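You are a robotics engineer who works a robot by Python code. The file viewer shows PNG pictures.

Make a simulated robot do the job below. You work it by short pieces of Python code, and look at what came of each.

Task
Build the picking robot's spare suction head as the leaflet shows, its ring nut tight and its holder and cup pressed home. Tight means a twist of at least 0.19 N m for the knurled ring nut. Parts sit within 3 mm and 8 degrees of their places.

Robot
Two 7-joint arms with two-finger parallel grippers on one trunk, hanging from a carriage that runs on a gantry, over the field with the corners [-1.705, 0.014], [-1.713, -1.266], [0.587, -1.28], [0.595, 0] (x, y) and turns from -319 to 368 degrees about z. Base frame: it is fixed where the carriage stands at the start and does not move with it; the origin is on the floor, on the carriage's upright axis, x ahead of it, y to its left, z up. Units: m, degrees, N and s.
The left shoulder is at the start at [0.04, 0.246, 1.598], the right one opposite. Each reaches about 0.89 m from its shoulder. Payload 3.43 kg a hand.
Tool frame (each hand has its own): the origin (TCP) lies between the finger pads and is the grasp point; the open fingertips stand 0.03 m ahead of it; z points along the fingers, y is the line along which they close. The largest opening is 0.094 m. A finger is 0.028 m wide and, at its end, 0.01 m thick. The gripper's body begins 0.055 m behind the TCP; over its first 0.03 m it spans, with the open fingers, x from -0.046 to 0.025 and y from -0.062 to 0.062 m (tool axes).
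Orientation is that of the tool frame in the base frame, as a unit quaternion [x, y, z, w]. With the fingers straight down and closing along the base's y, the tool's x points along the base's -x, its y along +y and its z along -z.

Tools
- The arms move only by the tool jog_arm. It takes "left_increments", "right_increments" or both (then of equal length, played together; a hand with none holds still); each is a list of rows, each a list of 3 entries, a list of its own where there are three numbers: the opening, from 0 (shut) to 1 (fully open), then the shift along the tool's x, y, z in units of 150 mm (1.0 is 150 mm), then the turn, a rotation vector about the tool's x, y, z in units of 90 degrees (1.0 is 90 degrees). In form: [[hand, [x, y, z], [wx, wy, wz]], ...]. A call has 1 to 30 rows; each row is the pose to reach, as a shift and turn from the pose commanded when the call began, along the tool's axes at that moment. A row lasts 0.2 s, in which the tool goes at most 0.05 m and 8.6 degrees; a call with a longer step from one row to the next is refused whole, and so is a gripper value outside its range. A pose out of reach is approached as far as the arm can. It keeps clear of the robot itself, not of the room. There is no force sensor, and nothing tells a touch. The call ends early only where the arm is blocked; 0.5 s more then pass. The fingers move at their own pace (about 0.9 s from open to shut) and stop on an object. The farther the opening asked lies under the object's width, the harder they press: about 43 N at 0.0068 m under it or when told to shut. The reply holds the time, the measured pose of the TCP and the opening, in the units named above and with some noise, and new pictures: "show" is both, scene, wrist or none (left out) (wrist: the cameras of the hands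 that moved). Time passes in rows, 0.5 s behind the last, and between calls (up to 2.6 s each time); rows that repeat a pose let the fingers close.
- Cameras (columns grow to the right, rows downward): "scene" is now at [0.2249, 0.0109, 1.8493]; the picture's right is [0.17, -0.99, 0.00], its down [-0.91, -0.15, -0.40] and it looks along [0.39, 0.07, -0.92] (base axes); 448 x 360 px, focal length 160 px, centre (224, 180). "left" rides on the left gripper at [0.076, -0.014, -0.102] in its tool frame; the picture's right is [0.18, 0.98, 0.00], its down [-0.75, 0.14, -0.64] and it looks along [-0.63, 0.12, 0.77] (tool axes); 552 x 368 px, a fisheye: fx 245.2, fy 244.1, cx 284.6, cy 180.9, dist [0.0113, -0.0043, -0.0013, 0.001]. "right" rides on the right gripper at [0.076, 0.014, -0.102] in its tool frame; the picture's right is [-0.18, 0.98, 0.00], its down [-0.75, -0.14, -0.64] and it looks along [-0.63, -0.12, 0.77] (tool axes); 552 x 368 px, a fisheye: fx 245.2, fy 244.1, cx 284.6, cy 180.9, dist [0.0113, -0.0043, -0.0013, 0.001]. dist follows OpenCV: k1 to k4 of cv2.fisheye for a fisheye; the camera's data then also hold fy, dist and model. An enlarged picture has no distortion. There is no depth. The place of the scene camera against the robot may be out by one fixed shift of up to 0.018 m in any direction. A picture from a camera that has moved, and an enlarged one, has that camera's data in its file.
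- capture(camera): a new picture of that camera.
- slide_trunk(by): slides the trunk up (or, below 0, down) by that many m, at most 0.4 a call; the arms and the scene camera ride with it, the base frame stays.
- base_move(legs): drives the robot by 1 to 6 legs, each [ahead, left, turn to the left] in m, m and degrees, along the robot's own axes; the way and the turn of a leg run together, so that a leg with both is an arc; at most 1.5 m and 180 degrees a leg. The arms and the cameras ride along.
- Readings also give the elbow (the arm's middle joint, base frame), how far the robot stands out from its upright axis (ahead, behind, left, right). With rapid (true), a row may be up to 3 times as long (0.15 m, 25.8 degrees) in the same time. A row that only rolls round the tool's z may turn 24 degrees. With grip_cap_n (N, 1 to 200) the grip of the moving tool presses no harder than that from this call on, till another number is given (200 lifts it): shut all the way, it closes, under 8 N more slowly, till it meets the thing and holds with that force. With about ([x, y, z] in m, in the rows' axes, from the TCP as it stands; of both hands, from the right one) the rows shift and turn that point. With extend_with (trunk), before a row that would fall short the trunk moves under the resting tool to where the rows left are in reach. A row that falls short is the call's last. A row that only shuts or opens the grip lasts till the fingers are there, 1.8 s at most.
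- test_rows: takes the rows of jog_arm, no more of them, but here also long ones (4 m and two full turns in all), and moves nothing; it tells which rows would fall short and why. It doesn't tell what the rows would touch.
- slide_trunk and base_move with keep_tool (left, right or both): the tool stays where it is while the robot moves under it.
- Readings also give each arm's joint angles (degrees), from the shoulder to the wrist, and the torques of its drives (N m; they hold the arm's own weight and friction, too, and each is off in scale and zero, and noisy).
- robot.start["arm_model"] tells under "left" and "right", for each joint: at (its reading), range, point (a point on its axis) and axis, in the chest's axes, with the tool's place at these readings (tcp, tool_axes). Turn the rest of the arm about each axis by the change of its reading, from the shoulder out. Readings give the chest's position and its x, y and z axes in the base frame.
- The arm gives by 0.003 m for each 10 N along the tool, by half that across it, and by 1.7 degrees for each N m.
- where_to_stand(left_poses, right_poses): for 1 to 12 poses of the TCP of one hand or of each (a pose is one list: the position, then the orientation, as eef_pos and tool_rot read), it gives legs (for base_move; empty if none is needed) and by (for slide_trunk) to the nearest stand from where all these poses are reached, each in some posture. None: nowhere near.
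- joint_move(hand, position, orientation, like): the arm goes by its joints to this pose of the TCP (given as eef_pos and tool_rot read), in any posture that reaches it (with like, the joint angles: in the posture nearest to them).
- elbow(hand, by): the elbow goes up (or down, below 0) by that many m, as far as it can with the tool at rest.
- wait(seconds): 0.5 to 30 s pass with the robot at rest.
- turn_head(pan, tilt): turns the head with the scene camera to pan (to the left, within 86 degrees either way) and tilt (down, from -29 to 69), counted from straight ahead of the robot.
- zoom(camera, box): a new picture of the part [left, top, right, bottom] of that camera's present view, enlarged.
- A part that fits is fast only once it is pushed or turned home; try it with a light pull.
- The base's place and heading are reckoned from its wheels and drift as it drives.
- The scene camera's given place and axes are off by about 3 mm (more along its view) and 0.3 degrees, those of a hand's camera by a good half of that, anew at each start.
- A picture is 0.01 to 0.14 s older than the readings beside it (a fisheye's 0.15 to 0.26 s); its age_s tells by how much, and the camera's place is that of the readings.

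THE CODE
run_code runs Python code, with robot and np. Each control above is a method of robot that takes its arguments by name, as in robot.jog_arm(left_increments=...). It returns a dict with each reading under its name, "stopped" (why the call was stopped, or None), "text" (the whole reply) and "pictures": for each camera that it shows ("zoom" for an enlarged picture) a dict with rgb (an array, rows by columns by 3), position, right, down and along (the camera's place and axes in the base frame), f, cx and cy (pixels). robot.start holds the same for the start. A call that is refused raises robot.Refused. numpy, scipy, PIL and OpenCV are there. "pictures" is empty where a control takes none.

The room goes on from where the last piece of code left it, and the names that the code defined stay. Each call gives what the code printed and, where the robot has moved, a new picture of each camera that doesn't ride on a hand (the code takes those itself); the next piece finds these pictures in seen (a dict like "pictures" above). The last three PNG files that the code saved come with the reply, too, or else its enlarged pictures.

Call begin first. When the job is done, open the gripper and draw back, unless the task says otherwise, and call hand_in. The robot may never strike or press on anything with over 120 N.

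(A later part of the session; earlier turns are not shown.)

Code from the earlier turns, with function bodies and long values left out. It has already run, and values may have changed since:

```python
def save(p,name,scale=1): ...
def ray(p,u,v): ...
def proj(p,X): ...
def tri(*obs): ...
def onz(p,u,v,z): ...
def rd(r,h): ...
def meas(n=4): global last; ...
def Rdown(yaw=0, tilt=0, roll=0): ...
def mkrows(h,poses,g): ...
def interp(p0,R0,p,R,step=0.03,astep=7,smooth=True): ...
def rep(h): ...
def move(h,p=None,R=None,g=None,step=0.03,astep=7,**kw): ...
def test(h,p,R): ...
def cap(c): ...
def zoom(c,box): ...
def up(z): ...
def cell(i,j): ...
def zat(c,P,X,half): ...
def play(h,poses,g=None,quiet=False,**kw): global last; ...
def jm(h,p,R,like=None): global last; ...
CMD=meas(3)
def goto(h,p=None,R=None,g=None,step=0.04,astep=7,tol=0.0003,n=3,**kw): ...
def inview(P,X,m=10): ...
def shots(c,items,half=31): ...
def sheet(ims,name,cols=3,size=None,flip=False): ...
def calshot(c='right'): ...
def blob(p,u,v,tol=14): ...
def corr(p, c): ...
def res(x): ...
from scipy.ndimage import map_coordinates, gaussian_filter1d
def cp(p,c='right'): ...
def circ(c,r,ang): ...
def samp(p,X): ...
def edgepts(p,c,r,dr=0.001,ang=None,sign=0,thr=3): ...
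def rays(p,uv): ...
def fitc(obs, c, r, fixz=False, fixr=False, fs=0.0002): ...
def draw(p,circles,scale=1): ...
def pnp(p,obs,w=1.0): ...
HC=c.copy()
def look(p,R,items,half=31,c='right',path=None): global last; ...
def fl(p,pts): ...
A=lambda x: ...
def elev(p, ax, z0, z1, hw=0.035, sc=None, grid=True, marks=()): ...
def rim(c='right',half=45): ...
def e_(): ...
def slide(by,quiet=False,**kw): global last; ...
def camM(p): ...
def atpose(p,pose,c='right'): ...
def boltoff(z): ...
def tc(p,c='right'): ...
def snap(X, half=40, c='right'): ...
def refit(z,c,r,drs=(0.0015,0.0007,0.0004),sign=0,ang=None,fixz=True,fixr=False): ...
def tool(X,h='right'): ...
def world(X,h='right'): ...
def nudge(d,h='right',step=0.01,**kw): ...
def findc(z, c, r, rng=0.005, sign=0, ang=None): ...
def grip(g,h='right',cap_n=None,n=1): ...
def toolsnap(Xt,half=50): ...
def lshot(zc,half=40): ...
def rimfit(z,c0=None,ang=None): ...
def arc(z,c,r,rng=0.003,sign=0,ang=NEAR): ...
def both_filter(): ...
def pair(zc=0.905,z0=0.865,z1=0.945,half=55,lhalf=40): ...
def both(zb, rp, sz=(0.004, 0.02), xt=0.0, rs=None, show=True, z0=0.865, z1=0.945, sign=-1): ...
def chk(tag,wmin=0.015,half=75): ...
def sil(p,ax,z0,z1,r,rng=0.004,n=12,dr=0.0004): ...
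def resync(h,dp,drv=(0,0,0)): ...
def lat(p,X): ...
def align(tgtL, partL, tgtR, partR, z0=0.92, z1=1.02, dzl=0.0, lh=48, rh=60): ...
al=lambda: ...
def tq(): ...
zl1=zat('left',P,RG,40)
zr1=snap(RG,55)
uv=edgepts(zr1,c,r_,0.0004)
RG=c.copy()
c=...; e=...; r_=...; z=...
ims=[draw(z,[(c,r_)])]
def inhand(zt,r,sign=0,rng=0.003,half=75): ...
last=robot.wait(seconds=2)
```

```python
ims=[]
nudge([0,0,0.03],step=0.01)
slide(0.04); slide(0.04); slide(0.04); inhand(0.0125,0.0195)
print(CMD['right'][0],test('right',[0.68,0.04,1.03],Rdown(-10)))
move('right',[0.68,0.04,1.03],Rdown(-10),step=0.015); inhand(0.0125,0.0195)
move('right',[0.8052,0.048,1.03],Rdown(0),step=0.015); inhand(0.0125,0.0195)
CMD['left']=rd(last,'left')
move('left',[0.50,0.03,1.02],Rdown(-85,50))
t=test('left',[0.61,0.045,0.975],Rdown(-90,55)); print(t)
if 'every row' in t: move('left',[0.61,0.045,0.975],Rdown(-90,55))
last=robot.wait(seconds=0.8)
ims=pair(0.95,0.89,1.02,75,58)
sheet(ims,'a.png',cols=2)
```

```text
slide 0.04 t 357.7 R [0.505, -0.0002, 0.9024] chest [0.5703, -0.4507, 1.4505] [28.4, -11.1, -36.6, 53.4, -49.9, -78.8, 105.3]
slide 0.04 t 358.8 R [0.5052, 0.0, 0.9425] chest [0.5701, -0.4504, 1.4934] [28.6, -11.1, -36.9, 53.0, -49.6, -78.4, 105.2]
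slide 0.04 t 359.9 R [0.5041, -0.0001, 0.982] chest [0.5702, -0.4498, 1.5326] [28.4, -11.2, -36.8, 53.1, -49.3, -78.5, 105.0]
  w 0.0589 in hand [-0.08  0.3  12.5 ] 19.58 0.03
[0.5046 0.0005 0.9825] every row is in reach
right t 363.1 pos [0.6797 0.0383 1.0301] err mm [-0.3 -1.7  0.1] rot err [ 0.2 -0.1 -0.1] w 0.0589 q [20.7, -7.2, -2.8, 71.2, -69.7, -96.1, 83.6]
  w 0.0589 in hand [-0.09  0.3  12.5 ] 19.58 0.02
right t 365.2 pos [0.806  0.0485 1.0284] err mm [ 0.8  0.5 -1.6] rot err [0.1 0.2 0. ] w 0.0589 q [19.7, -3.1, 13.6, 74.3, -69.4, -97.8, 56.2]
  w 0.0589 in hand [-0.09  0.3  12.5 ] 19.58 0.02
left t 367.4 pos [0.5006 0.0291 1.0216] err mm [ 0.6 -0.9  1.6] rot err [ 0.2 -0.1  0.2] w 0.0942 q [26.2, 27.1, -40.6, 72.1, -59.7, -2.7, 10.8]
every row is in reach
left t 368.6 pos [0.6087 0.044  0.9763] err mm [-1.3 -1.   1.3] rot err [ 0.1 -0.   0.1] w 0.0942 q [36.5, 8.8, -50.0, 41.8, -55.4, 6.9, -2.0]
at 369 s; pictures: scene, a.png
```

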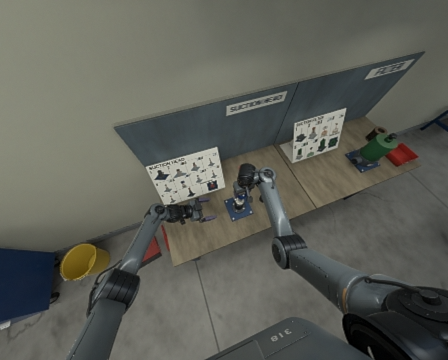

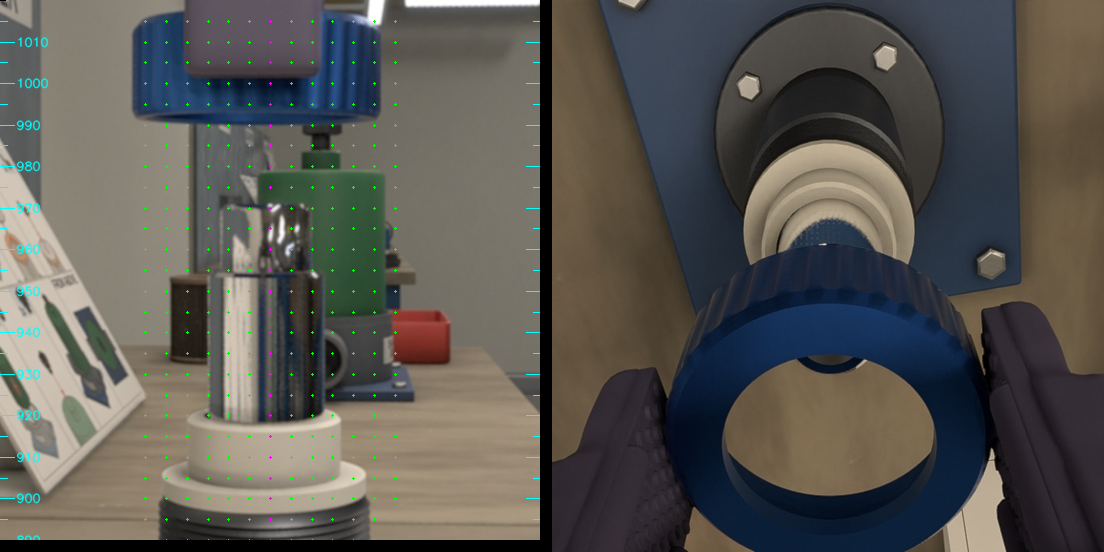

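```python
nudge([0,-0.0013,-0.04],step=0.006); nudge([0,0,-0.039],step=0.005); last=robot.wait(seconds=1); rep('right')
al=lambda: align((0.866,0.874,0.0263),(0.018,0.033,0.0299),(0.880,0.0262,-1,np.radians(np.linspace(-140,-40,41))),(0.0125,0.0196,0,np.radians(np.r_[np.linspace(-170,-10,40)])),dzl=-0.001,z0=0.86,z1=0.96,rh=75)
d=al()
```

```text
right t 374.2 pos [0.8055 0.0447 0.9524] err mm [ 0.3 -2.   1.4] rot err [0.1 0.1 0. ] w 0.0589 q [19.6, 8.9, -7.1, 63.4, -53.9, -76.7, 55.8]
part-target mm [-0.01 -1.45] | r 26.5 29.9 | right alone [ 0.13 -0.72] fit 0.05 0.03 | in tool [-0.2  0.3 12.5] | cmd [0.8052 0.0467 0.951 ]
at 374 s; pictures: scene, a.png
```

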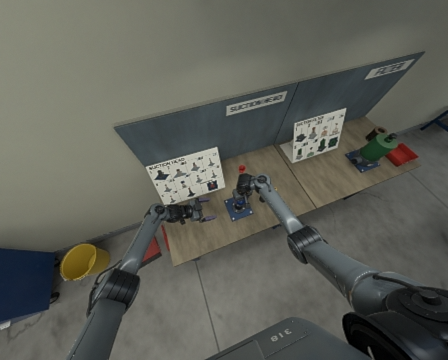

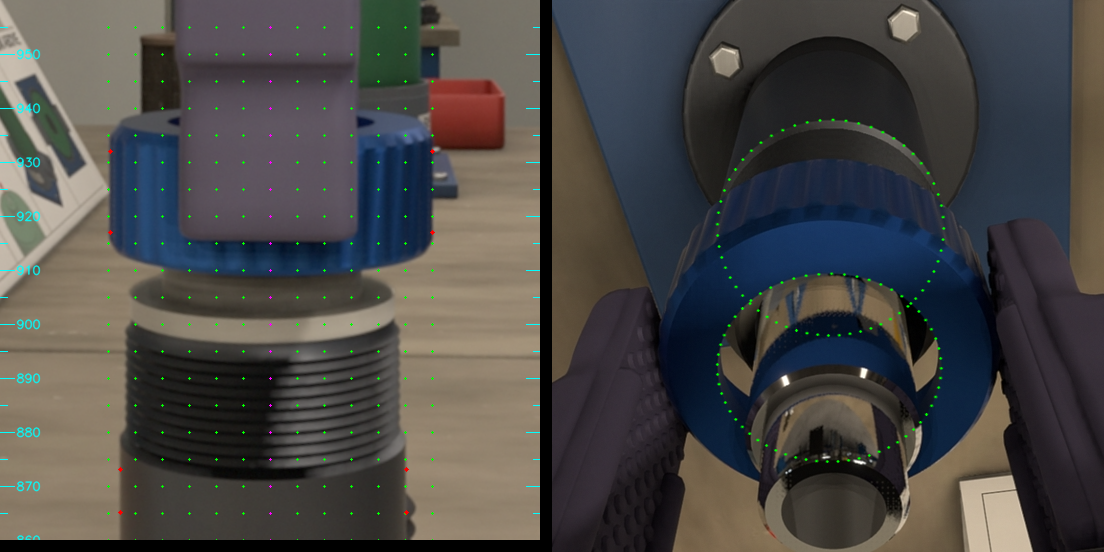

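```python
nudge([0,0.0013,-0.004],step=0.001); last=robot.wait(seconds=1); d=al(); print(tq())
nudge([-d[0]*0.4,-d[1]*0.5,-0.005],step=0.001); last=robot.wait(seconds=1); d=al(); print(tq())
```

```text
part-target mm [-0.66  0.36] | r 26.5 29.9 | right alone [-0.58  0.78] fit 0.07 0.04 | in tool [-0.2  0.3 12.5] | cmd [0.8052 0.048  0.947 ]
[21.41  0.47  2.29  8.91  0.04 -0.03  0.02]
part-target mm [-0.9  0.9] | r 26.5 29.9 | right alone [-0.86  1.09] fit 0.06 0.03 | in tool [-0.1  0.3 12.5] | cmd [0.8055 0.0478 0.942 ]
[21.73  0.51  2.41  8.89  0.04 -0.02  0.02]
at 379 s; pictures: scene, a.png
```

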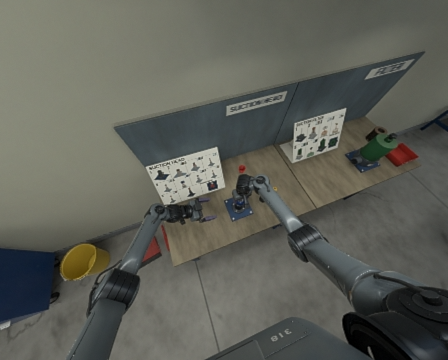

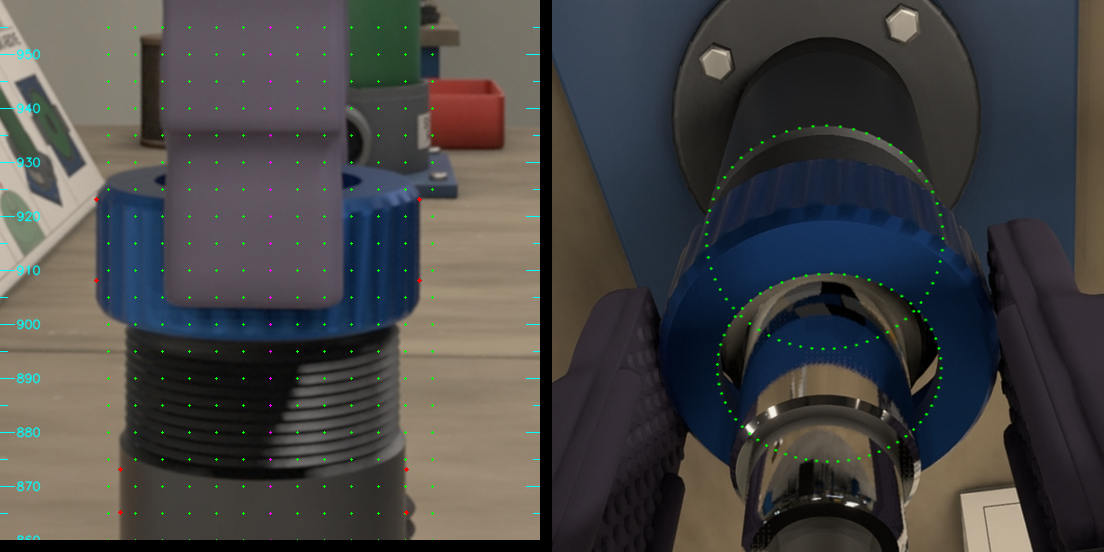

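```python
LFIX=cap('left')
def lfix(z):
    q=dict(z)
    for k in ('position','right','down','along'): q[k]=LFIX[k]
    return q
def nutz(show=False):
    zl=lfix(zat('left',LFIX,[HC[0],HC[1],0.905],36))
    o=A(zl['position']); a0=np.arctan2(o[1]-HC[1],o[0]-HC[0]); zz=np.arange(0.872,0.915,0.00005); out=[]
    for a in a0+np.radians(np.arange(-45,46,3)):
        X=np.stack([np.full(len(zz),HC[0]+0.0295*np.cos(a)),np.full(len(zz),HC[1]+0.0014+0.0295*np.sin(a)),zz],-1)
        I=np.nan_to_num(samp(zl,X)); b=(I[:,2]-I[:,0])/(I.sum(1)+12); b=gaussian_filter1d(b,3)
        j=np.nonzero(b>0.2)[0]
        if len(j): out.append(zz[j[0]])
    if show: ims.append(elev(zl,HC,0.87,0.94,hw=0.035))
    return round(float(np.median(out))*1000,2) if len(out)>4 else None
ims=[]
print(nutz(True))
nudge([0.0006,-0.0006,-0.001],step=0.001); last=robot.wait(seconds=0.7); d=al(); print(nutz(),tq())
for i in range(4):
    nudge([0,0,-0.0015],step=0.001); last=robot.wait(seconds=0.5); print(CMD['right'][0],rd(last,'right')[0],nutz(i==3),tq())
d=al(); sheet(ims,'b.png')
```

```text
903.75
part-target mm [0.05 0.45] | r 26.5 29.8 | right alone [0.07 0.58] fit 0.09 0.03 | in tool [-0.1  0.3 12.5] | cmd [0.8061 0.0472 0.941 ]
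902.45 [21.57  0.64  2.32  8.71  0.04 -0.03  0.  ]
[0.8061 0.0472 0.9395] [0.8048 0.0473 0.9385] 900.85 [21.45  0.68  2.35  8.92  0.03 -0.05  0.02]
[0.8061 0.0472 0.938 ] [0.8049 0.0471 0.937 ] 899.5 [21.5   0.64  2.42  8.79  0.03 -0.06  0.  ]
[0.8061 0.0472 0.9365] [0.806  0.0475 0.936 ] 899.3 [22.19  1.32  2.57  8.98  0.12 -0.1   0.02]
[0.8061 0.0472 0.935 ] [0.8055 0.0471 0.9346] 898.1 [21.47  0.88  2.46  8.96  0.04 -0.05  0.03]
part-target mm [0.77 0.39] | r 26.5 29.8 | right alone [0.85 0.88] fit 0.05 0.04 | in tool [-0.2  0.3 12.5] | cmd [0.8061 0.0472 0.935 ]
at 385 s; pictures: scene, a.png, b.png
```

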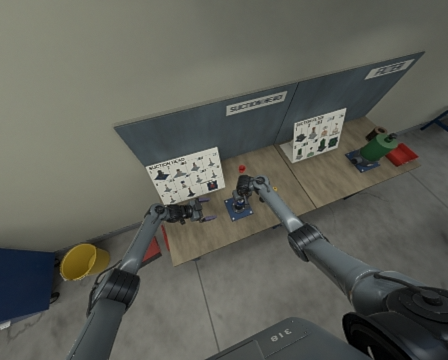

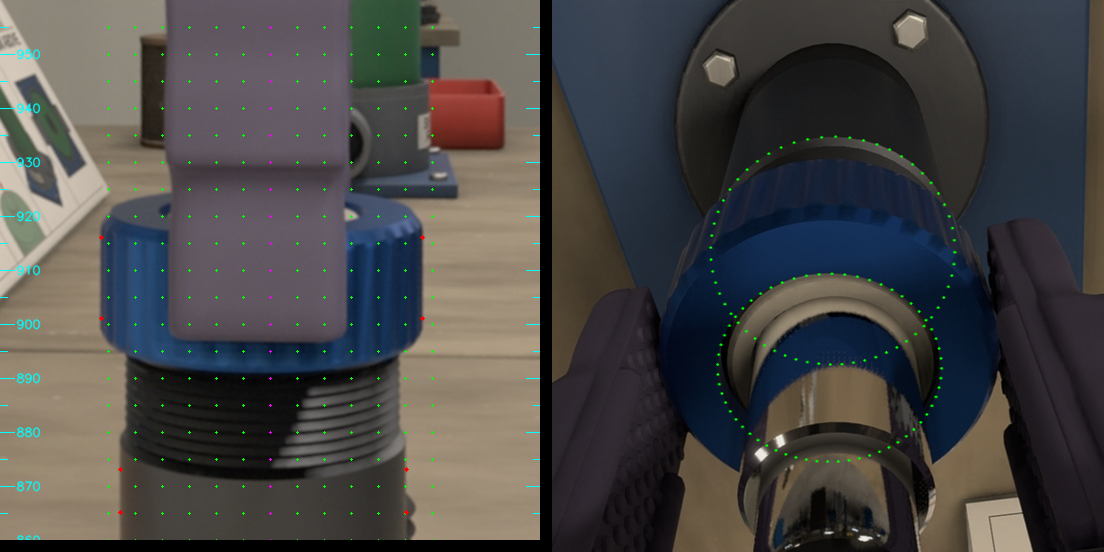

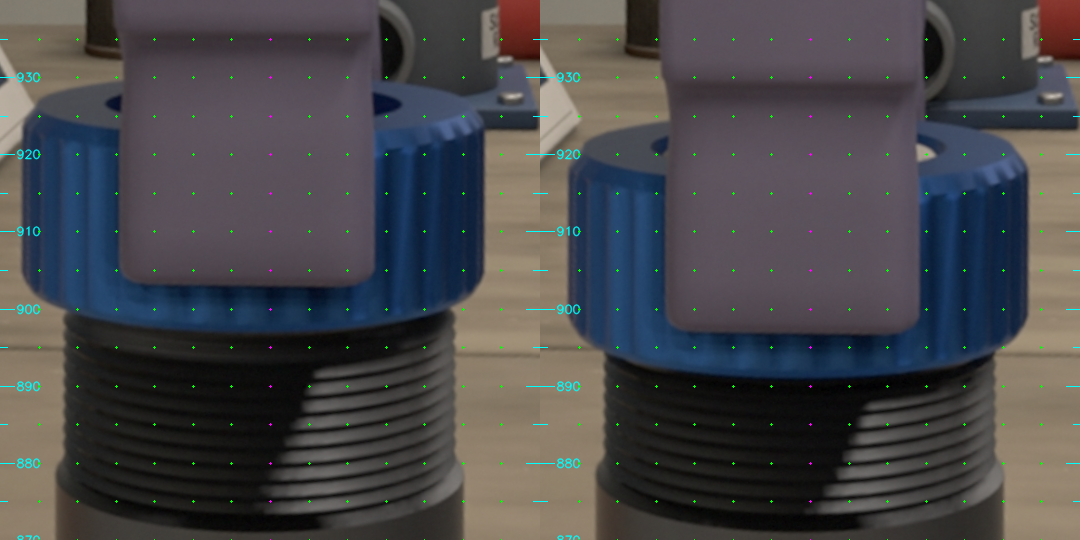

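```python
ims=[]; prev=898.1; lag=0
nudge([-0.0004,-0.0002,0])
for i in range(8):
    nudge([0,0,-0.0013],step=0.001); last=robot.wait(seconds=0.5); h=nutz(); print(CMD['right'][0],rd(last,'right')[0],h,tq())
    lag=h-(CMD['right'][0][2]*1000-38.0)
    if lag>2.2: break
nutz(True); d=al(); sheet(ims,'b.png')
```

```text
[0.8057 0.047  0.9337] [0.8072 0.0473 0.9313] 895.4 [22.54  1.53  2.88  8.98  0.24 -0.28  0.03]
[0.8057 0.047  0.9324] [0.8067 0.0471 0.9308] 894.1 [19.14  0.89  1.95  8.19 -0.04 -0.15  0.01]
[0.8057 0.047  0.9311] [0.8067 0.0471 0.9308] 894.15 [19.63  0.74  2.26  7.62  0.1   0.    0.01]
[0.8057 0.047  0.9298] [0.8067 0.0471 0.9308] 894.15 [18.9   0.83  2.18  7.04  0.23  0.18 -0.01]
part-target mm [-0.02  0.15] | r 26.5 29.9 | right alone [0.17 1.1 ] fit 0.04 0.04 | in tool [ 0.2  0.3 12.5] | cmd [0.8057 0.047  0.9298]
at 390 s; pictures: scene, a.png, b.png
```

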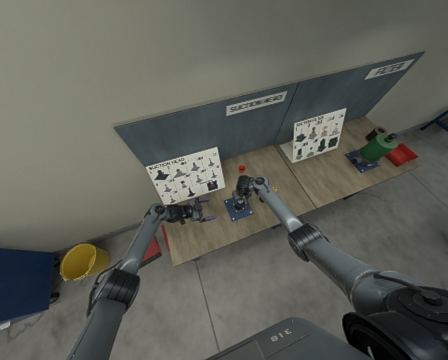

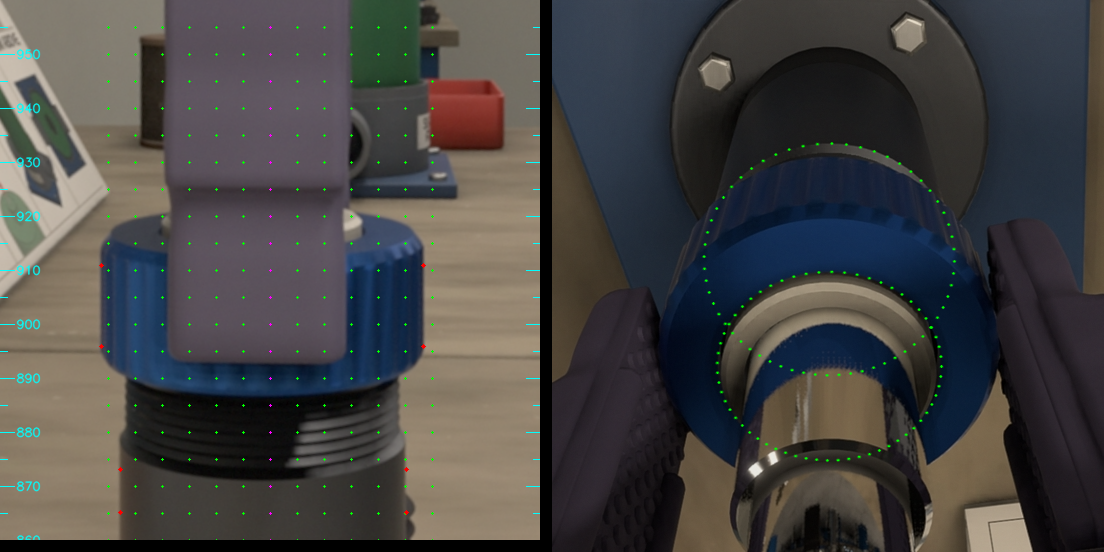

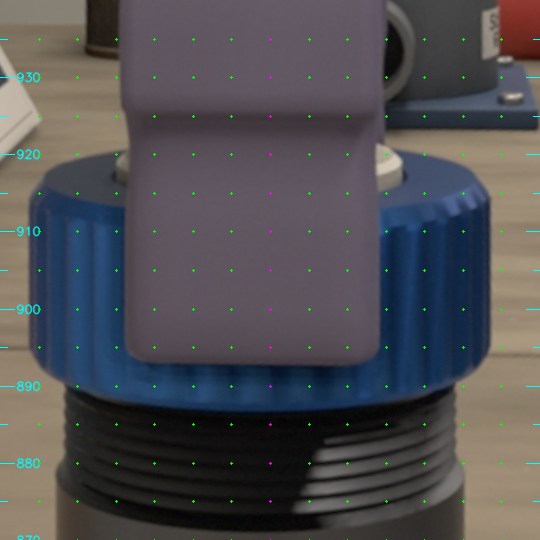

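```python
YAW=0.0
def turn(dyaw,dz=0.0,astep=8,g=None,**kw):
    global YAW
    p0=CMD['right'][0]; n=max(1,int(np.ceil(abs(dyaw)/astep)))
    poses=[(p0+A([0,0,dz*t]),Rdown(YAW+dyaw*t)) for t in np.linspace(0,1,n+1)[1:]]
    YAW+=dyaw
    return play('right',poses,g,quiet=True,**kw)
def stat(h=True):
    p,R=rd(last,'right'); print('yaw',YAW,'cmd z %.1f'%(CMD['right'][0][2]*1000),'err',np.round((p-CMD['right'][0])*1000,1),np.round((R*CMD['right'][1].inv()).as_rotvec(degrees=True),1),'nut',nutz() if h else '','w',last['right_grip_width'],'tq',tq(),'q',last['right_joint angles'])
ims=[]
grip(0.0,cap_n=14)
for i in range(5):
    turn(-20,-0.00012,astep=5); stat()
nutz(True); ims.append(toolsnap([0,0,0.02],75)); sheet(ims,'a.png'); print([ (k,last[k]) for k in last if 'allow' in k])
```

```text
grip 0.0594 t 390.3
yaw -20.0 cmd z 929.7 err [-1.2  0.5  0.7] [-0.2  0.   0.4] nut 894.05 w 0.0594 tq [17.8   0.91  2.04  6.95  0.43  0.33  0.05] q [18.7, 7.5, -7.2, 61.0, -41.2, -75.6, 63.4]
yaw -40.0 cmd z 929.6 err [-1.4  0.7  0.6] [-0.2  0.2  0.8] nut 894.2 w 0.0594 tq [18.37  1.26  2.05  7.91  0.47  0.26  0.06] q [16.8, 5.1, -4.5, 63.0, -32.2, -78.0, 72.6]
yaw -60.0 cmd z 929.4 err [-1.6  0.9  0.7] [-0.1  0.3  0.4] nut 893.95 w 0.0594 tq [16.48  1.03  2.    7.66  0.38 -0.25  0.08] q [15.2, 3.0, -3.1, 64.9, -22.0, -79.3, 82.3]
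yaw -80.0 cmd z 929.3 err [-0.9  0.8  0.3] [-0.   0.5  0.3] nut 893.85 w 0.0594 tq [17.22  0.1   1.19  8.    0.25  0.22  0.05] q [14.4, 1.1, -2.4, 65.8, -11.5, -80.0, 92.0]
yaw -100.0 cmd z 929.2 err [-0.9  1.   0.2] [0.  0.3 0.5] nut 893.5 w 0.0594 tq [15.42  0.16  1.    7.79  0.3  -0.18  0.06] q [14.0, -0.7, -2.1, 66.3, -0.9, -80.3, 101.6]
[("right joints allow a turn about the tool's z of", [110.0, -360.0])]
at 396 s; pictures: scene, a.png
```

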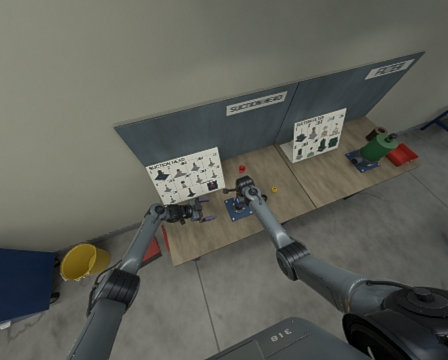

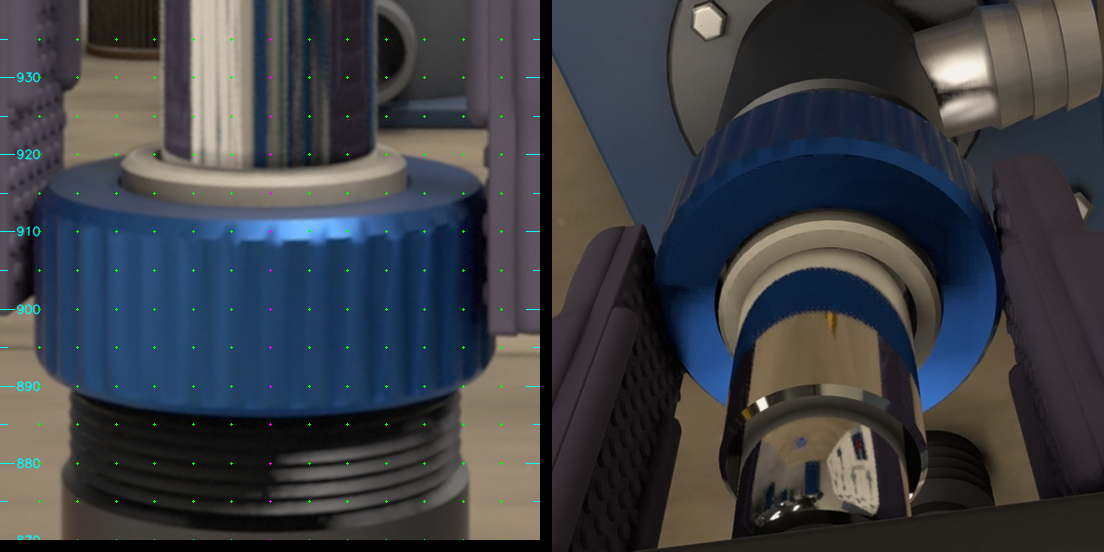

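```python
ims=[]
for i in range(3):
    turn(-30,-0.0001,astep=6); stat()
nutz(True); ims.append(toolsnap([0,0,0.02],75)); sheet(ims,'a.png'); print([ (k,last[k]) for k in last if 'allow' in k])
for y in (60,90,120,150):
    rows=[(CMD['right'][0],Rdown(a)) for a in np.linspace(YAW,y,16)[1:]]
    p0,R0=CMD['right']
    rr=[[0.85,[0,0,0],[0,0,(YAW-a)/90]] for a in np.linspace(YAW,y,18)[1:]]
    print(y,robot.test_rows(right_increments=rr)['text'])
```

```text
yaw -130.0 cmd z 929.1 err [-0.7  1.3  0.1] [0.2 0.3 0.5] nut 893.35 w 0.0594 tq [16.48 -0.28  0.15  7.17  0.39 -0.37  0.09] q [14.1, -2.8, -1.8, 66.2, 11.6, -79.9, 119.5]
yaw -160.0 cmd z 929.0 err [-0.8  1.4  2.6] [0.2 0.  0.4] nut 893.15 w 0.0594 tq [16.94 -1.38 -0.11  7.35  0.1  -0.1   0.  ] q [15.6, -5.9, -0.5, 64.0, 27.4, -78.3, 133.8]
yaw -190.0 cmd z 928.9 err [-0.5  1.3  2.5] [0.2 0.1 0.3] nut 892.75 w 0.0594 tq [16.17 -2.03 -0.96  7.04  0.36 -0.3   0.1 ] q [17.6, -9.0, 2.4, 61.5, 39.6, -75.3, 150.1]
[("right joints allow a turn about the tool's z of", [20.0, -360.0])]
60 every row is in reach
90 every row is in reach
120 every row is in reach
150 every row is in reach
at 400 s; pictures: scene, a.png
```

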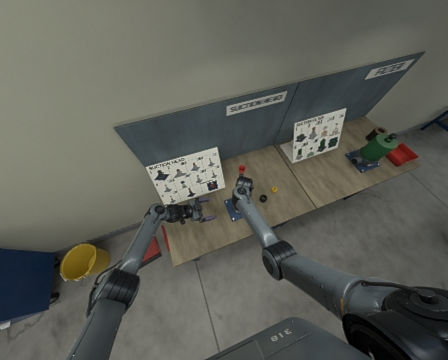

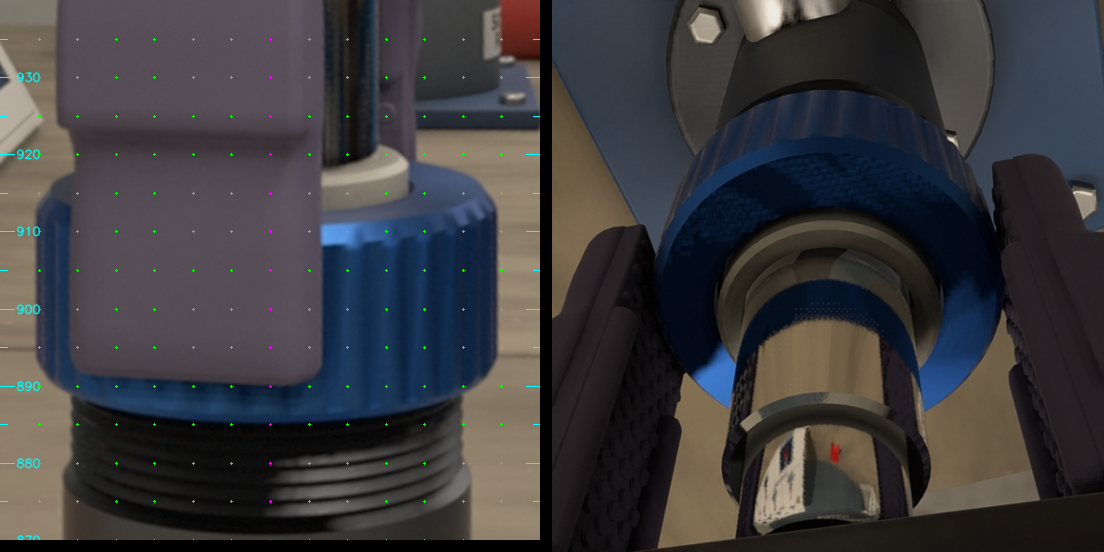

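```python
def rewind(to,z):
    nudge([0,0,0.0005]); grip(0.8,n=2)
    move('right',[AX[0],AX[1],z],Rdown(YAW),quiet=True)
    turn(to-YAW,0,astep=15); last_=robot.wait(seconds=0.5)
AX=A([0.8051,0.0480])
ims=[]
rewind(100,0.930); stat(); nutz(True)
z=snap([AX[0],AX[1],0.916],75); c,r_,e=arc(z,[AX[0],AX[1],0.9165],0.0196,ang=np.radians(np.linspace(-70,70,40)+YAW-90)); print('nut in tool',tool(c)*1000,e); ims.append(draw(z,[(c,r_ if False else 0.0196)])) 
sheet(ims,'a.png')
```

```text
grip 0.0754 t 401.3
yaw 100.0 cmd z 930.0 err [ 0.9 -0.4 -0.3] [0.2 0.1 0.2] nut 893.05 w 0.0754 tq [23.27  0.96  5.27  5.92  0.08 -0.02  0.03] q [34.6, 20.7, -43.1, 52.4, -63.3, -47.9, -13.9]
Traceback (most recent call last):
  File "code88", line 9, in <module>
    z=snap([AX[0],AX[1],0.916],75); c,r_,e=arc(z,[AX[0],AX[1],0.9165],0.0196,ang=np.radians(np.linspace(-70,70,40)+YAW-90)); print('nut in tool',tool(c)*1000,e); ims.append(draw(z,[(c,r_ if False else 0.0196)]))
                                    ^^^^^^
ValueError: not enough values to unpack (expected 3, got 2)
at 407 s; pictures: scene, 1007_zoom.png, 1008_zoom.png, 1010_zoom.png
```

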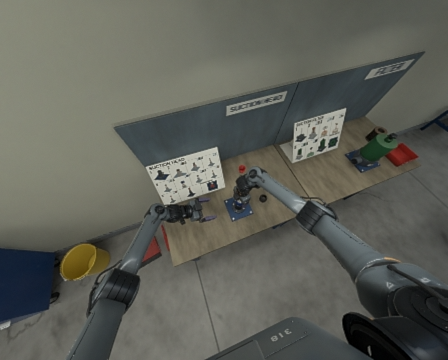

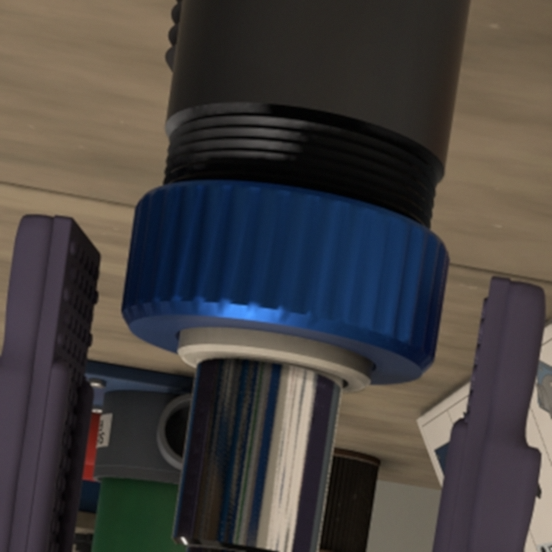

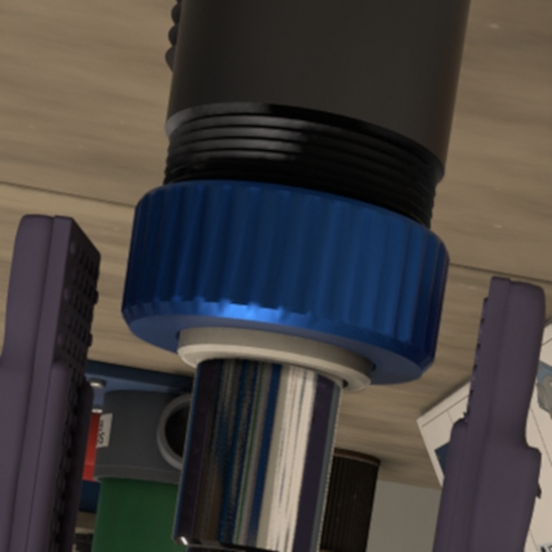

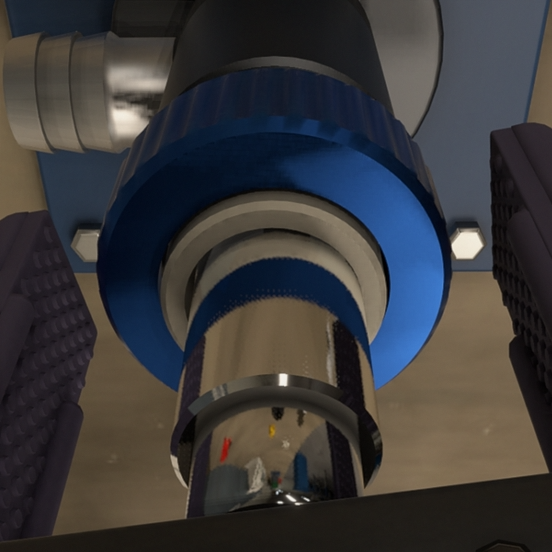

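```python
def nut_in_tool():
    z=toolsnap([0,0,0.02],75); zt=CMD['right'][0][2]-(nutz()+24.3)/1000
    c,e=arc(z,world([0,0,zt]),0.0285,ang=np.radians(np.linspace(-80,80,40)+YAW-90)); print('nut in tool',np.round(tool(c)*1000,2),round(e*1000,2)); ims.append(draw(z,[(c,0.0285)])); return c
ims=[]; nut_in_tool()
grip(0.0,cap_n=14,n=3); stat(); nut_in_tool()
PITCH=0.0026
def run(total,stepdeg=20,lim=0.17):
    done=0
    while done<total-1e-6:
        s_=min(stepdeg,total-done); turn(-s_,-PITCH*s_/360,astep=5); done+=s_; stat()
        if last['right_joint torques'][6]>lim or last['right_joint angles'][6]>165: print('limit'); return False
    return True
run(280); nutz(True); sheet(ims,'a.png')
```

```text
nut in tool [ 0.16 -0.3  12.65] 0.04
grip 0.0596 t 409.3
yaw 100.0 cmd z 930.0 err [ 0.6 -0.2 -0.6] [ 0.1 -0.1 -0. ] nut 893.05 w 0.0596 tq [23.95  1.36  5.19  6.42  0.05 -0.01  0.02] q [34.6, 20.6, -43.1, 52.3, -63.2, -47.9, -13.8]
nut in tool [ 0.28  0.05 12.65] 0.03
yaw 80.0 cmd z 929.9 err [ 0.6 -0.3 -0.6] [ 0.2 -0.   0.5] nut 893.0 w 0.0596 tq [23.33  1.08  5.1   7.07  0.17 -0.19  0.05] q [32.1, 19.2, -37.1, 52.7, -62.4, -52.4, 1.3]
yaw 60.0 cmd z 929.7 err [ 0.5 -0.4 -0.5] [ 0.1  0.1 -0.1] nut 892.7 w 0.0598 tq [24.54 -0.31  3.99  7.88  0.05  0.46 -0.02] q [29.5, 17.4, -30.5, 53.3, -60.9, -57.0, 16.5]
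yaw 40.0 cmd z 929.6 err [-0.2 -0.3 -1.5] [ 0.2  0.1 -0.1] nut 892.45 w 0.0596 tq [22.17 -0.87  3.51  8.76 -0.12  0.42  0.04] q [26.8, 15.4, -24.1, 54.5, -58.5, -62.0, 30.3]
yaw 20.0 cmd z 929.4 err [-0.3 -0.3 -1.4] [ 0.1 -0.1  0.4] nut 892.8 w 0.0596 tq [23.86  0.24  3.51  8.54  0.39  0.42  0.08] q [24.3, 13.0, -18.0, 55.8, -54.6, -66.8, 42.6]
yaw 0.0 cmd z 929.3 err [-0.4 -0.2 -1.5] [-0.4  0.1  0.2] nut 892.85 w 0.0596 tq [23.32  0.75  3.24  9.04  0.42  0.15  0.02] q [21.7, 10.3, -12.2, 57.6, -49.0, -71.3, 53.9]
yaw -20.0 cmd z 929.1 err [-0.4 -0.2 -1.4] [-0.2  0.1  0.2] nut 892.8 w 0.0596 tq [21.62  1.53  2.95  9.26  0.39 -0.14  0.03] q [19.1, 7.8, -7.9, 60.1, -41.3, -74.7, 64.0]
yaw -40.0 cmd z 929.0 err [-0.5 -0.1 -1.4] [-0.   0.1 -0.1] nut 892.8 w 0.0596 tq [22.42  0.58  2.04  9.36  0.26  0.19 -0.04] q [17.1, 5.5, -5.2, 62.4, -32.1, -77.1, 73.7]
yaw -60.0 cmd z 928.8 err [-1.1  0.8 -0. ] [0.1 0.1 0.3] nut 892.25 w 0.0597 tq [20.03 -1.42  0.75  9.85 -0.01  0.26  0.05] q [15.6, 3.3, -3.7, 64.1, -22.2, -78.6, 83.2]
yaw -80.0 cmd z 928.7 err [-1.1  0.8 -0. ] [ 0.1  0.1 -0. ] nut 892.2 w 0.0597 tq [19.3  -0.78  0.63  9.68  0.02 -0.07  0.03] q [14.5, 1.4, -3.0, 65.3, -11.7, -79.4, 92.9]
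yaw -100.0 cmd z 928.6 err [-1.2  0.9  0. ] [-0.  -0.1  0.1] nut 892.1 w 0.0597 tq [19.76 -1.3   0.05  9.27  0.13 -0.07  0.07] q [14.2, -0.4, -2.6, 65.6, -1.2, -79.7, 102.5]
yaw -120.0 cmd z 928.4 err [-1.2  1.  -0. ] [ 0.1 -0.   0.1] nut 892.05 w 0.0597 tq [19.17 -1.9  -0.17  8.72  0.09 -0.57  0.07] q [14.2, -2.3, -2.3, 65.4, 9.4, -79.5, 112.2]
yaw -140.0 cmd z 928.3 err [-1.1  1.1  0. ] [ 0.1 -0.   0.2] nut 891.85 w 0.0597 tq [20.43 -2.02 -0.61  9.6   0.17 -0.58  0.08] q [14.7, -3.7, -1.8, 64.9, 17.3, -79.1, 124.3]
yaw -160.0 cmd z 928.1 err [-1.   1.1  0.2] [ 0.1 -0.1  0.3] nut 891.7 w 0.0598 tq [17.4  -1.5  -0.64  8.66  0.37 -0.56  0.09] q [15.7, -5.9, -0.5, 63.4, 27.6, -77.8, 133.6]
yaw -180.0 cmd z 928.0 err [ 0.  -0.4 -0.7] [ 0.2  0.1 -0.1] nut 891.2 w 0.0598 tq [17.09 -2.4  -1.12  8.74  0.42 -0.96  0.07] q [16.9, -7.9, 1.4, 61.9, 35.4, -76.1, 145.2]
at 425 s; pictures: scene, a.png
```

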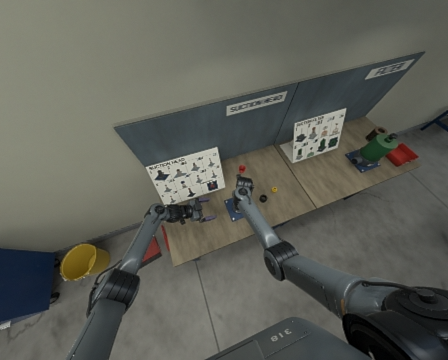

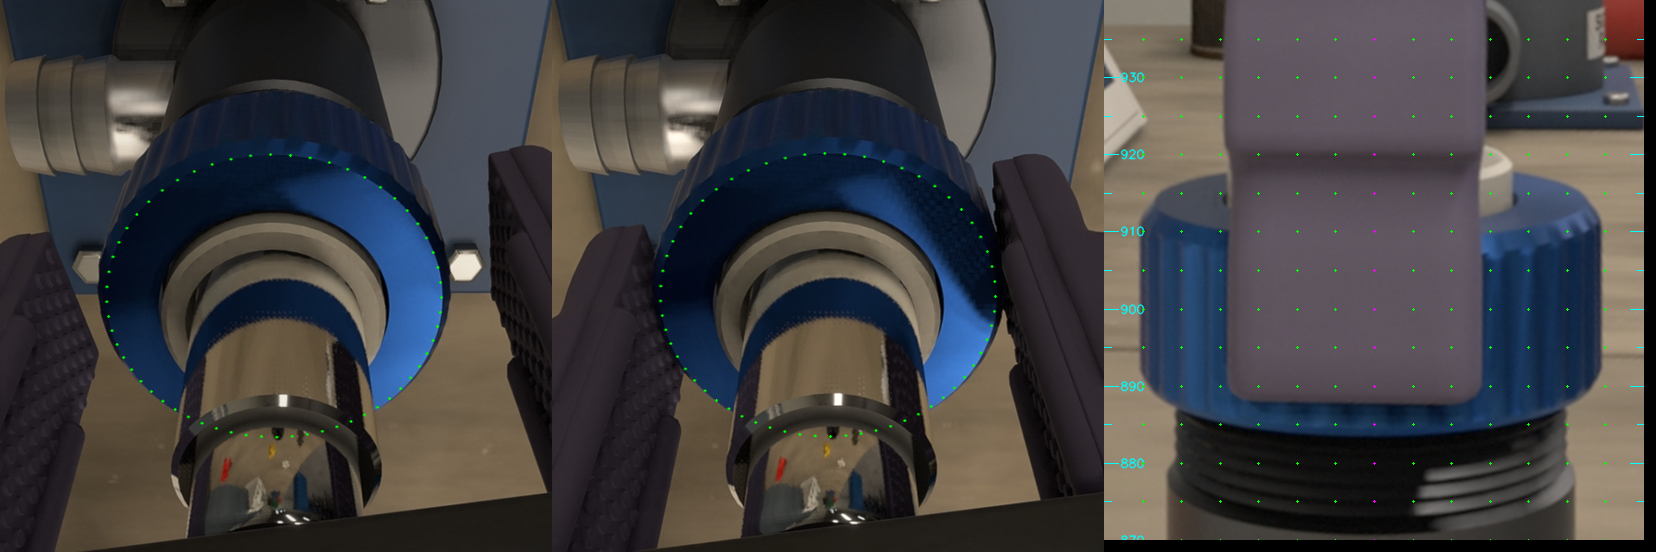

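```python
PITCH=0.0025; AX=A([0.8047,0.0483]); ims=[]
rewind(100,0.9283); stat(); nutz(True); nut_in_tool()
grip(0.0,cap_n=14,n=3); stat()
run(280); nutz(True); sheet(ims,'a.png')
```

```text
grip 0.0758 t 426.6
yaw 100.0 cmd z 928.3 err [ 0.4 -0.2  0.9] [0.2 0.2 0.4] nut 891.5 w 0.0758 tq [24.51  1.58  5.28  6.04  0.02  0.03  0.04] q [34.5, 20.5, -42.8, 52.3, -63.1, -48.0, -14.5]
nut in tool [ 1.09  0.72 12.5 ] 0.02
grip 0.0586 t 434.2
yaw 100.0 cmd z 928.3 err [ 0.3 -0.7  0.7] [0.1 0.1 0.1] nut 891.45 w 0.0586 tq [23.97  1.6   5.27  6.71  0.09 -0.02  0.03] q [34.5, 20.4, -42.7, 52.2, -63.1, -48.1, -14.3]
yaw 80.0 cmd z 928.2 err [ 0.2 -0.5  0.7] [ 0.1 -0.1  0.2] nut 891.3 w 0.0586 tq [24.8  -0.08  5.41  7.64  0.52  0.38  0.05] q [32.2, 18.8, -36.7, 52.3, -62.2, -52.8, 1.1]
yaw 60.0 cmd z 928.0 err [ 0.3 -0.4  0.8] [-0.  -0.1 -0.1] nut 891.05 w 0.0586 tq [23.64 -0.59  4.3   7.8   0.11  0.48  0.07] q [29.5, 17.1, -30.2, 53.0, -60.6, -57.7, 16.1]
yaw 40.0 cmd z 927.9 err [ 0.4 -0.3  0.8] [ 0.1 -0.2  0.2] nut 891.15 w 0.0586 tq [22.34  0.32  4.02  8.19  0.13  0.    0.08] q [26.8, 15.2, -23.9, 54.3, -58.0, -62.3, 29.5]
yaw 20.0 cmd z 927.7 err [ 0.4  0.1 -0.1] [0.2 0.  0.2] nut 891.0 w 0.0586 tq [21.58  0.72  3.33  8.14  0.11 -0.17  0.02] q [24.0, 12.9, -17.6, 55.9, -53.9, -67.0, 41.9]
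yaw 0.0 cmd z 927.6 err [ 0.6  0.  -0.1] [ 0.4 -0.1  0.2] nut 891.0 w 0.0586 tq [20.77  0.67  2.88  9.12 -0.21 -0.85  0.06] q [21.1, 10.4, -12.3, 58.5, -47.9, -71.2, 53.1]
yaw -20.0 cmd z 927.5 err [ 0.7  0.  -0.1] [ 0.1 -0.2  0.2] nut 890.8 w 0.0586 tq [22.4   0.04  1.95  9.81 -0.1  -0.12  0.01] q [18.8, 7.8, -8.1, 60.5, -40.2, -74.7, 63.2]
yaw -40.0 cmd z 927.3 err [ 0.7 -0.1  0.1] [ 0.2 -0.3  0.1] nut 890.7 w 0.0586 tq [21.53 -1.31  0.86 10.87 -0.2  -0.53  0.08] q [16.8, 5.5, -5.6, 62.7, -31.0, -77.1, 73.0]
yaw -60.0 cmd z 927.2 err [ 0.6 -0.2  0.6] [ 0.1 -0.2  0.4] nut 890.8 w 0.0586 tq [21.11 -1.62  0.66 10.7  -0.08  0.    0.06] q [15.4, 3.3, -4.0, 64.3, -21.4, -78.6, 82.4]
yaw -80.0 cmd z 927.0 err [ 0.7 -0.4  0.8] [0.3 0.1 0.1] nut 890.4 w 0.0586 tq [20.44 -1.93 -0.04 10.05 -0.15 -0.65  0.05] q [14.3, 1.3, -2.8, 65.6, -11.1, -79.4, 92.0]
yaw -100.0 cmd z 926.9 err [ 0.7 -0.4  0.9] [ 0.1 -0.   0. ] nut 890.3 w 0.0586 tq [20.16 -1.9  -0.18  9.71 -0.04 -0.86  0.08] q [14.2, 0.1, -2.6, 65.6, -4.4, -79.5, 105.7]
yaw -120.0 cmd z 926.8 err [ 0.7 -0.3  0.9] [-0.  -0.1  0.1] nut 890.3 w 0.0586 tq [19.16 -1.38 -0.01  8.24  0.07  0.54 -0.04] q [14.3, -1.7, -2.3, 65.3, 6.2, -79.5, 115.3]
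yaw -140.0 cmd z 926.6 err [ 0.6 -0.3  1. ] [-0.  -0.   0.3] nut 890.25 w 0.0586 tq [20.11 -1.7  -0.46  8.49  0.09  0.52  0.05] q [14.8, -3.7, -1.7, 64.5, 16.7, -79.0, 124.7]
yaw -160.0 cmd z 926.5 err [ 0.6 -0.3  0.9] [-0.2 -0.   0.4] nut 890.2 w 0.0586 tq [19.6  -2.04 -0.75  8.02  0.    0.44  0.05] q [15.5, -5.4, -0.8, 63.6, 25.1, -78.3, 136.2]
yaw -180.0 cmd z 926.4 err [ 0.6 -0.4  0.9] [-0. -0. -0.] nut 889.7 w 0.0586 tq [19.66 -3.88 -1.96  8.11  0.03 -0.58  0.07] q [17.0, -7.9, 1.2, 61.8, 35.4, -76.2, 145.5]
at 451 s; pictures: scene, a.png
```

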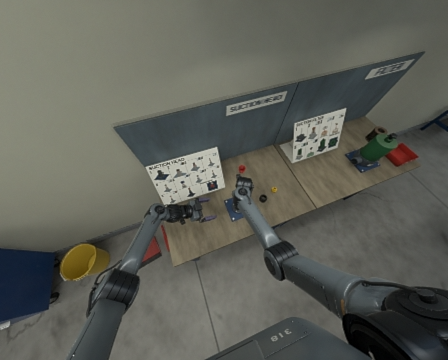

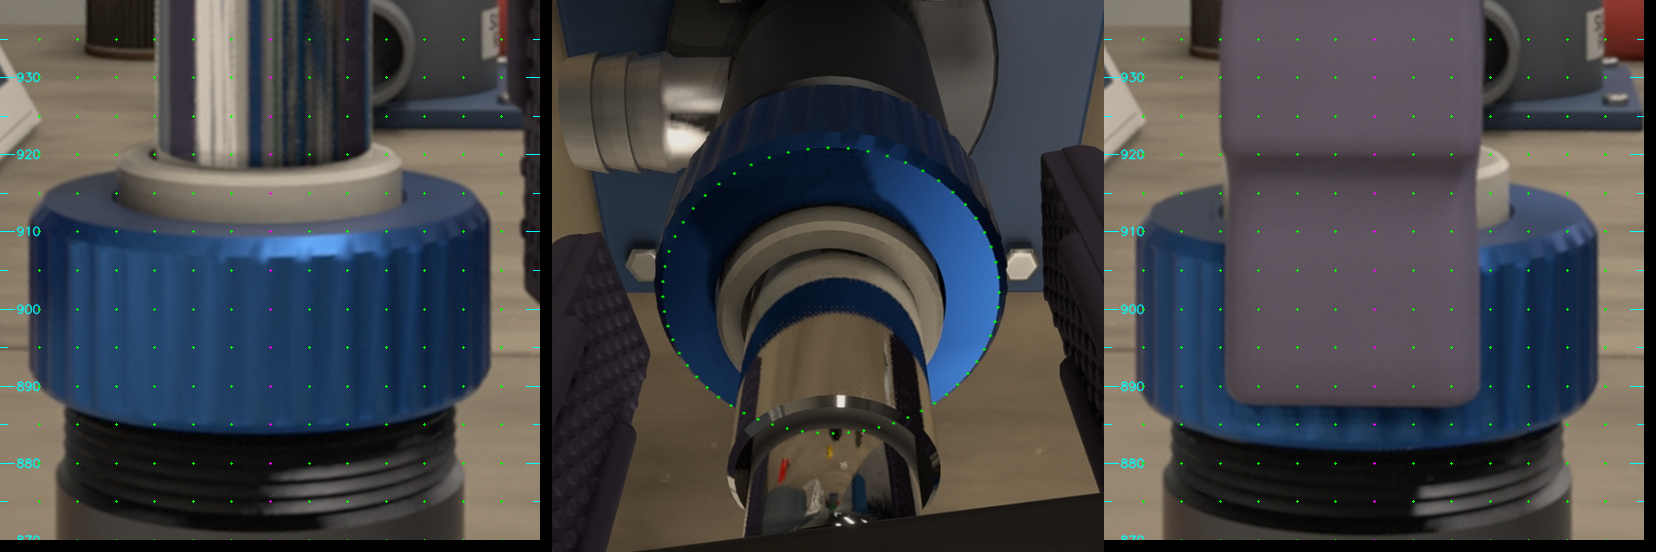

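```python
PITCH=0.002; AX=A([0.8052,0.0480]); ims=[]
def stat(h=True):
    p,R=rd(last,'right'); print('yaw',round(YAW,1),'z %.1f'%(CMD['right'][0][2]*1000),'lag',round((R*CMD['right'][1].inv()).as_rotvec(degrees=True)[2],1),'nut',nutz() if h else '','w',last['right_grip_width'],'tq',tq())
rewind(100,0.9272); stat(); nutz(True); nut_in_tool()
grip(0.0,cap_n=14,n=3); stat()
run(280); nutz(True); sheet(ims,'a.png')
```

```text
grip 0.0756 t 452.2
yaw 100.0 z 927.2 lag 0.3 nut 890.05 w 0.0756 tq [24.45  0.85  5.28  6.21  0.12 -0.11  0.03]
nut in tool [ 0.48 -0.94 12.9 ] 0.05
grip 0.0597 t 460.0
yaw 100.0 z 927.2 lag 0.1 nut 889.9 w 0.0597 tq [22.48  1.51  4.8   5.86 -0.46 -0.13  0.  ]
yaw 80.0 z 927.1 lag 0.4 nut 889.8 w 0.0597 tq [21.59  1.71  4.77  5.94 -0.42 -0.58  0.08]
yaw 60.0 z 927.0 lag 0.1 nut 889.95 w 0.0597 tq [21.79  1.25  4.45  6.75  0.32 -0.18  0.1 ]
yaw 40.0 z 926.9 lag 0.1 nut 889.7 w 0.0597 tq [20.8   1.03  3.76  7.07  0.24 -0.16  0.04]
yaw 20.0 z 926.8 lag 0.2 nut 889.6 w 0.0597 tq [21.28  0.95  3.46  8.14  0.12 -0.35  0.08]
yaw 0.0 z 926.6 lag 0.3 nut 889.55 w 0.0597 tq [19.51  1.4   3.11  7.67  0.31 -0.35  0.06]
yaw -20.0 z 926.5 lag 0.2 nut 889.35 w 0.0597 tq [20.35  0.47  2.31  8.95  0.12 -0.18  0.05]
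yaw -40.0 z 926.4 lag 0.2 nut 889.2 w 0.0597 tq [18.91  0.18  1.7   8.46  0.25  0.09  0.06]
yaw -60.0 z 926.3 lag 0.0 nut 889.1 w 0.0597 tq [19.18 -0.25  1.33  9.34  0.13 -0.22  0.07]
yaw -80.0 z 926.2 lag 0.2 nut 889.0 w 0.0597 tq [17.25  0.02  1.06  7.75  0.25 -0.71  0.1 ]
yaw -100.0 z 926.1 lag 0.0 nut 889.0 w 0.0597 tq [17.85  0.32  1.2   9.04  0.34 -0.33  0.09]
yaw -120.0 z 926.0 lag 0.2 nut 888.85 w 0.0597 tq [19.   -0.24  0.74 10.12  0.28 -0.68  0.04]
yaw -140.0 z 925.9 lag 0.4 nut 888.7 w 0.0597 tq [18.76 -0.55  0.3   9.31  0.33  0.05  0.07]
yaw -160.0 z 925.8 lag -0.0 nut 888.4 w 0.0597 tq [17.35 -1.18 -0.3   8.63  0.44 -0.66  0.11]
yaw -180.0 z 925.6 lag 0.2 nut 888.25 w 0.0597 tq [18.7  -2.69 -1.32  7.87  0.23 -0.57  0.07]
at 476 s; pictures: scene, a.png
```

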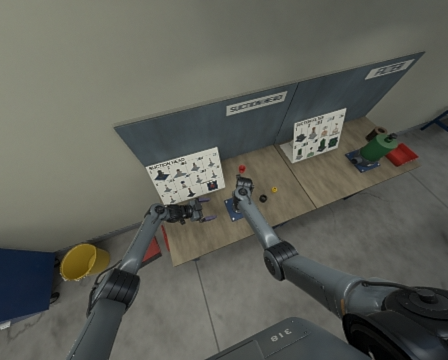

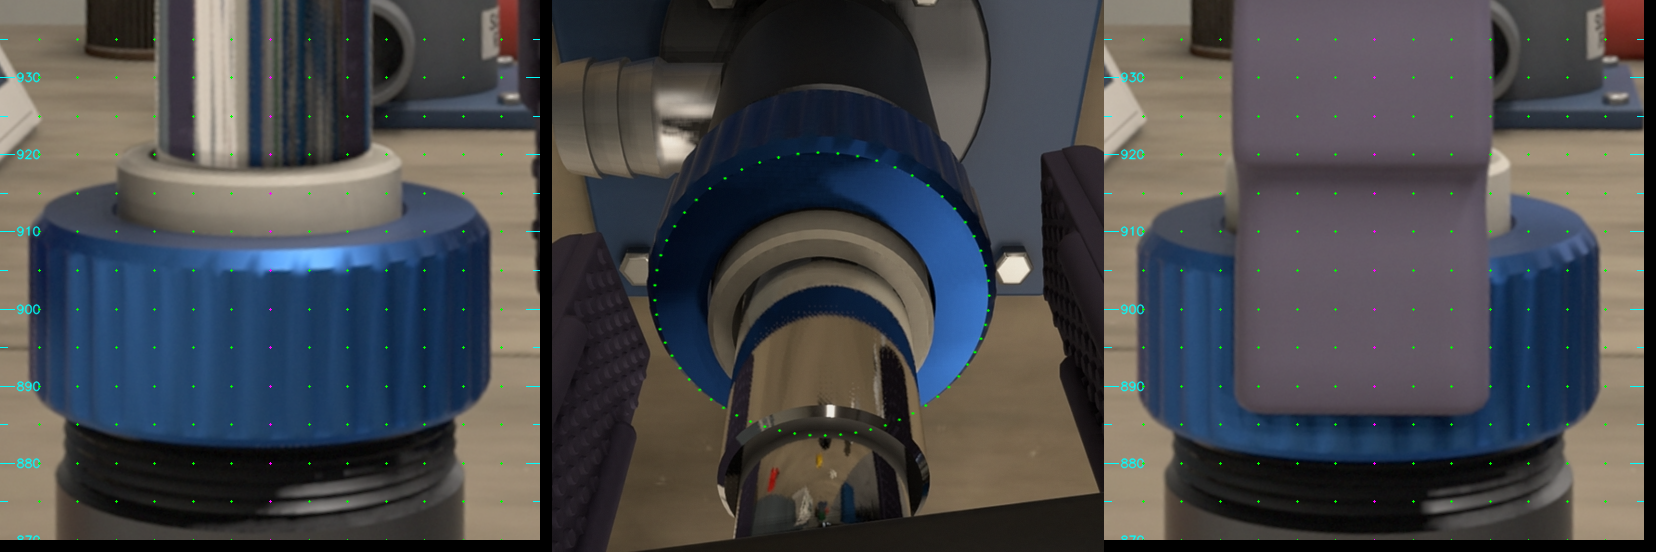

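```python
AX=A([0.8051,0.0481]); ims=[]
rewind(100,0.9262); stat(); nutz(True); nut_in_tool()
grip(0.0,cap_n=14,n=3); stat()
run(280,10,0.18); nutz(True); sheet(ims,'a.png')
```

```text
grip 0.0754 t 477.0
yaw 100.0 z 926.2 lag 0.2 nut 888.4 w 0.0754 tq [23.82  1.62  5.35  6.58 -0.01 -0.16  0.04]
nut in tool [ 1.6  -0.24 13.5 ] 0.08
grip 0.0588 t 484.8
yaw 100.0 z 926.2 lag 0.1 nut 888.4 w 0.0588 tq [23.82  1.42  5.12  6.82  0.18 -0.03  0.01]
yaw 90.0 z 926.1 lag 0.5 nut 888.25 w 0.0588 tq [22.08  0.88  4.87  6.06 -0.28 -0.16  0.05]
yaw 80.0 z 926.1 lag 0.1 nut 888.25 w 0.0588 tq [22.02  1.18  4.84  6.18 -0.26 -0.4   0.03]
yaw 70.0 z 926.0 lag 0.1 nut 888.4 w 0.0588 tq [22.2   1.06  4.72  6.8  -0.26 -0.25  0.08]
yaw 60.0 z 926.0 lag 0.3 nut 888.35 w 0.0588 tq [22.68  1.74  4.74  7.37 -0.23 -0.76  0.07]
yaw 50.0 z 925.9 lag 0.7 nut 888.3 w 0.0592 tq [22.82  1.95  4.79  7.44 -0.06 -0.48  0.32]
limit
at 489 s; pictures: scene, a.png
```

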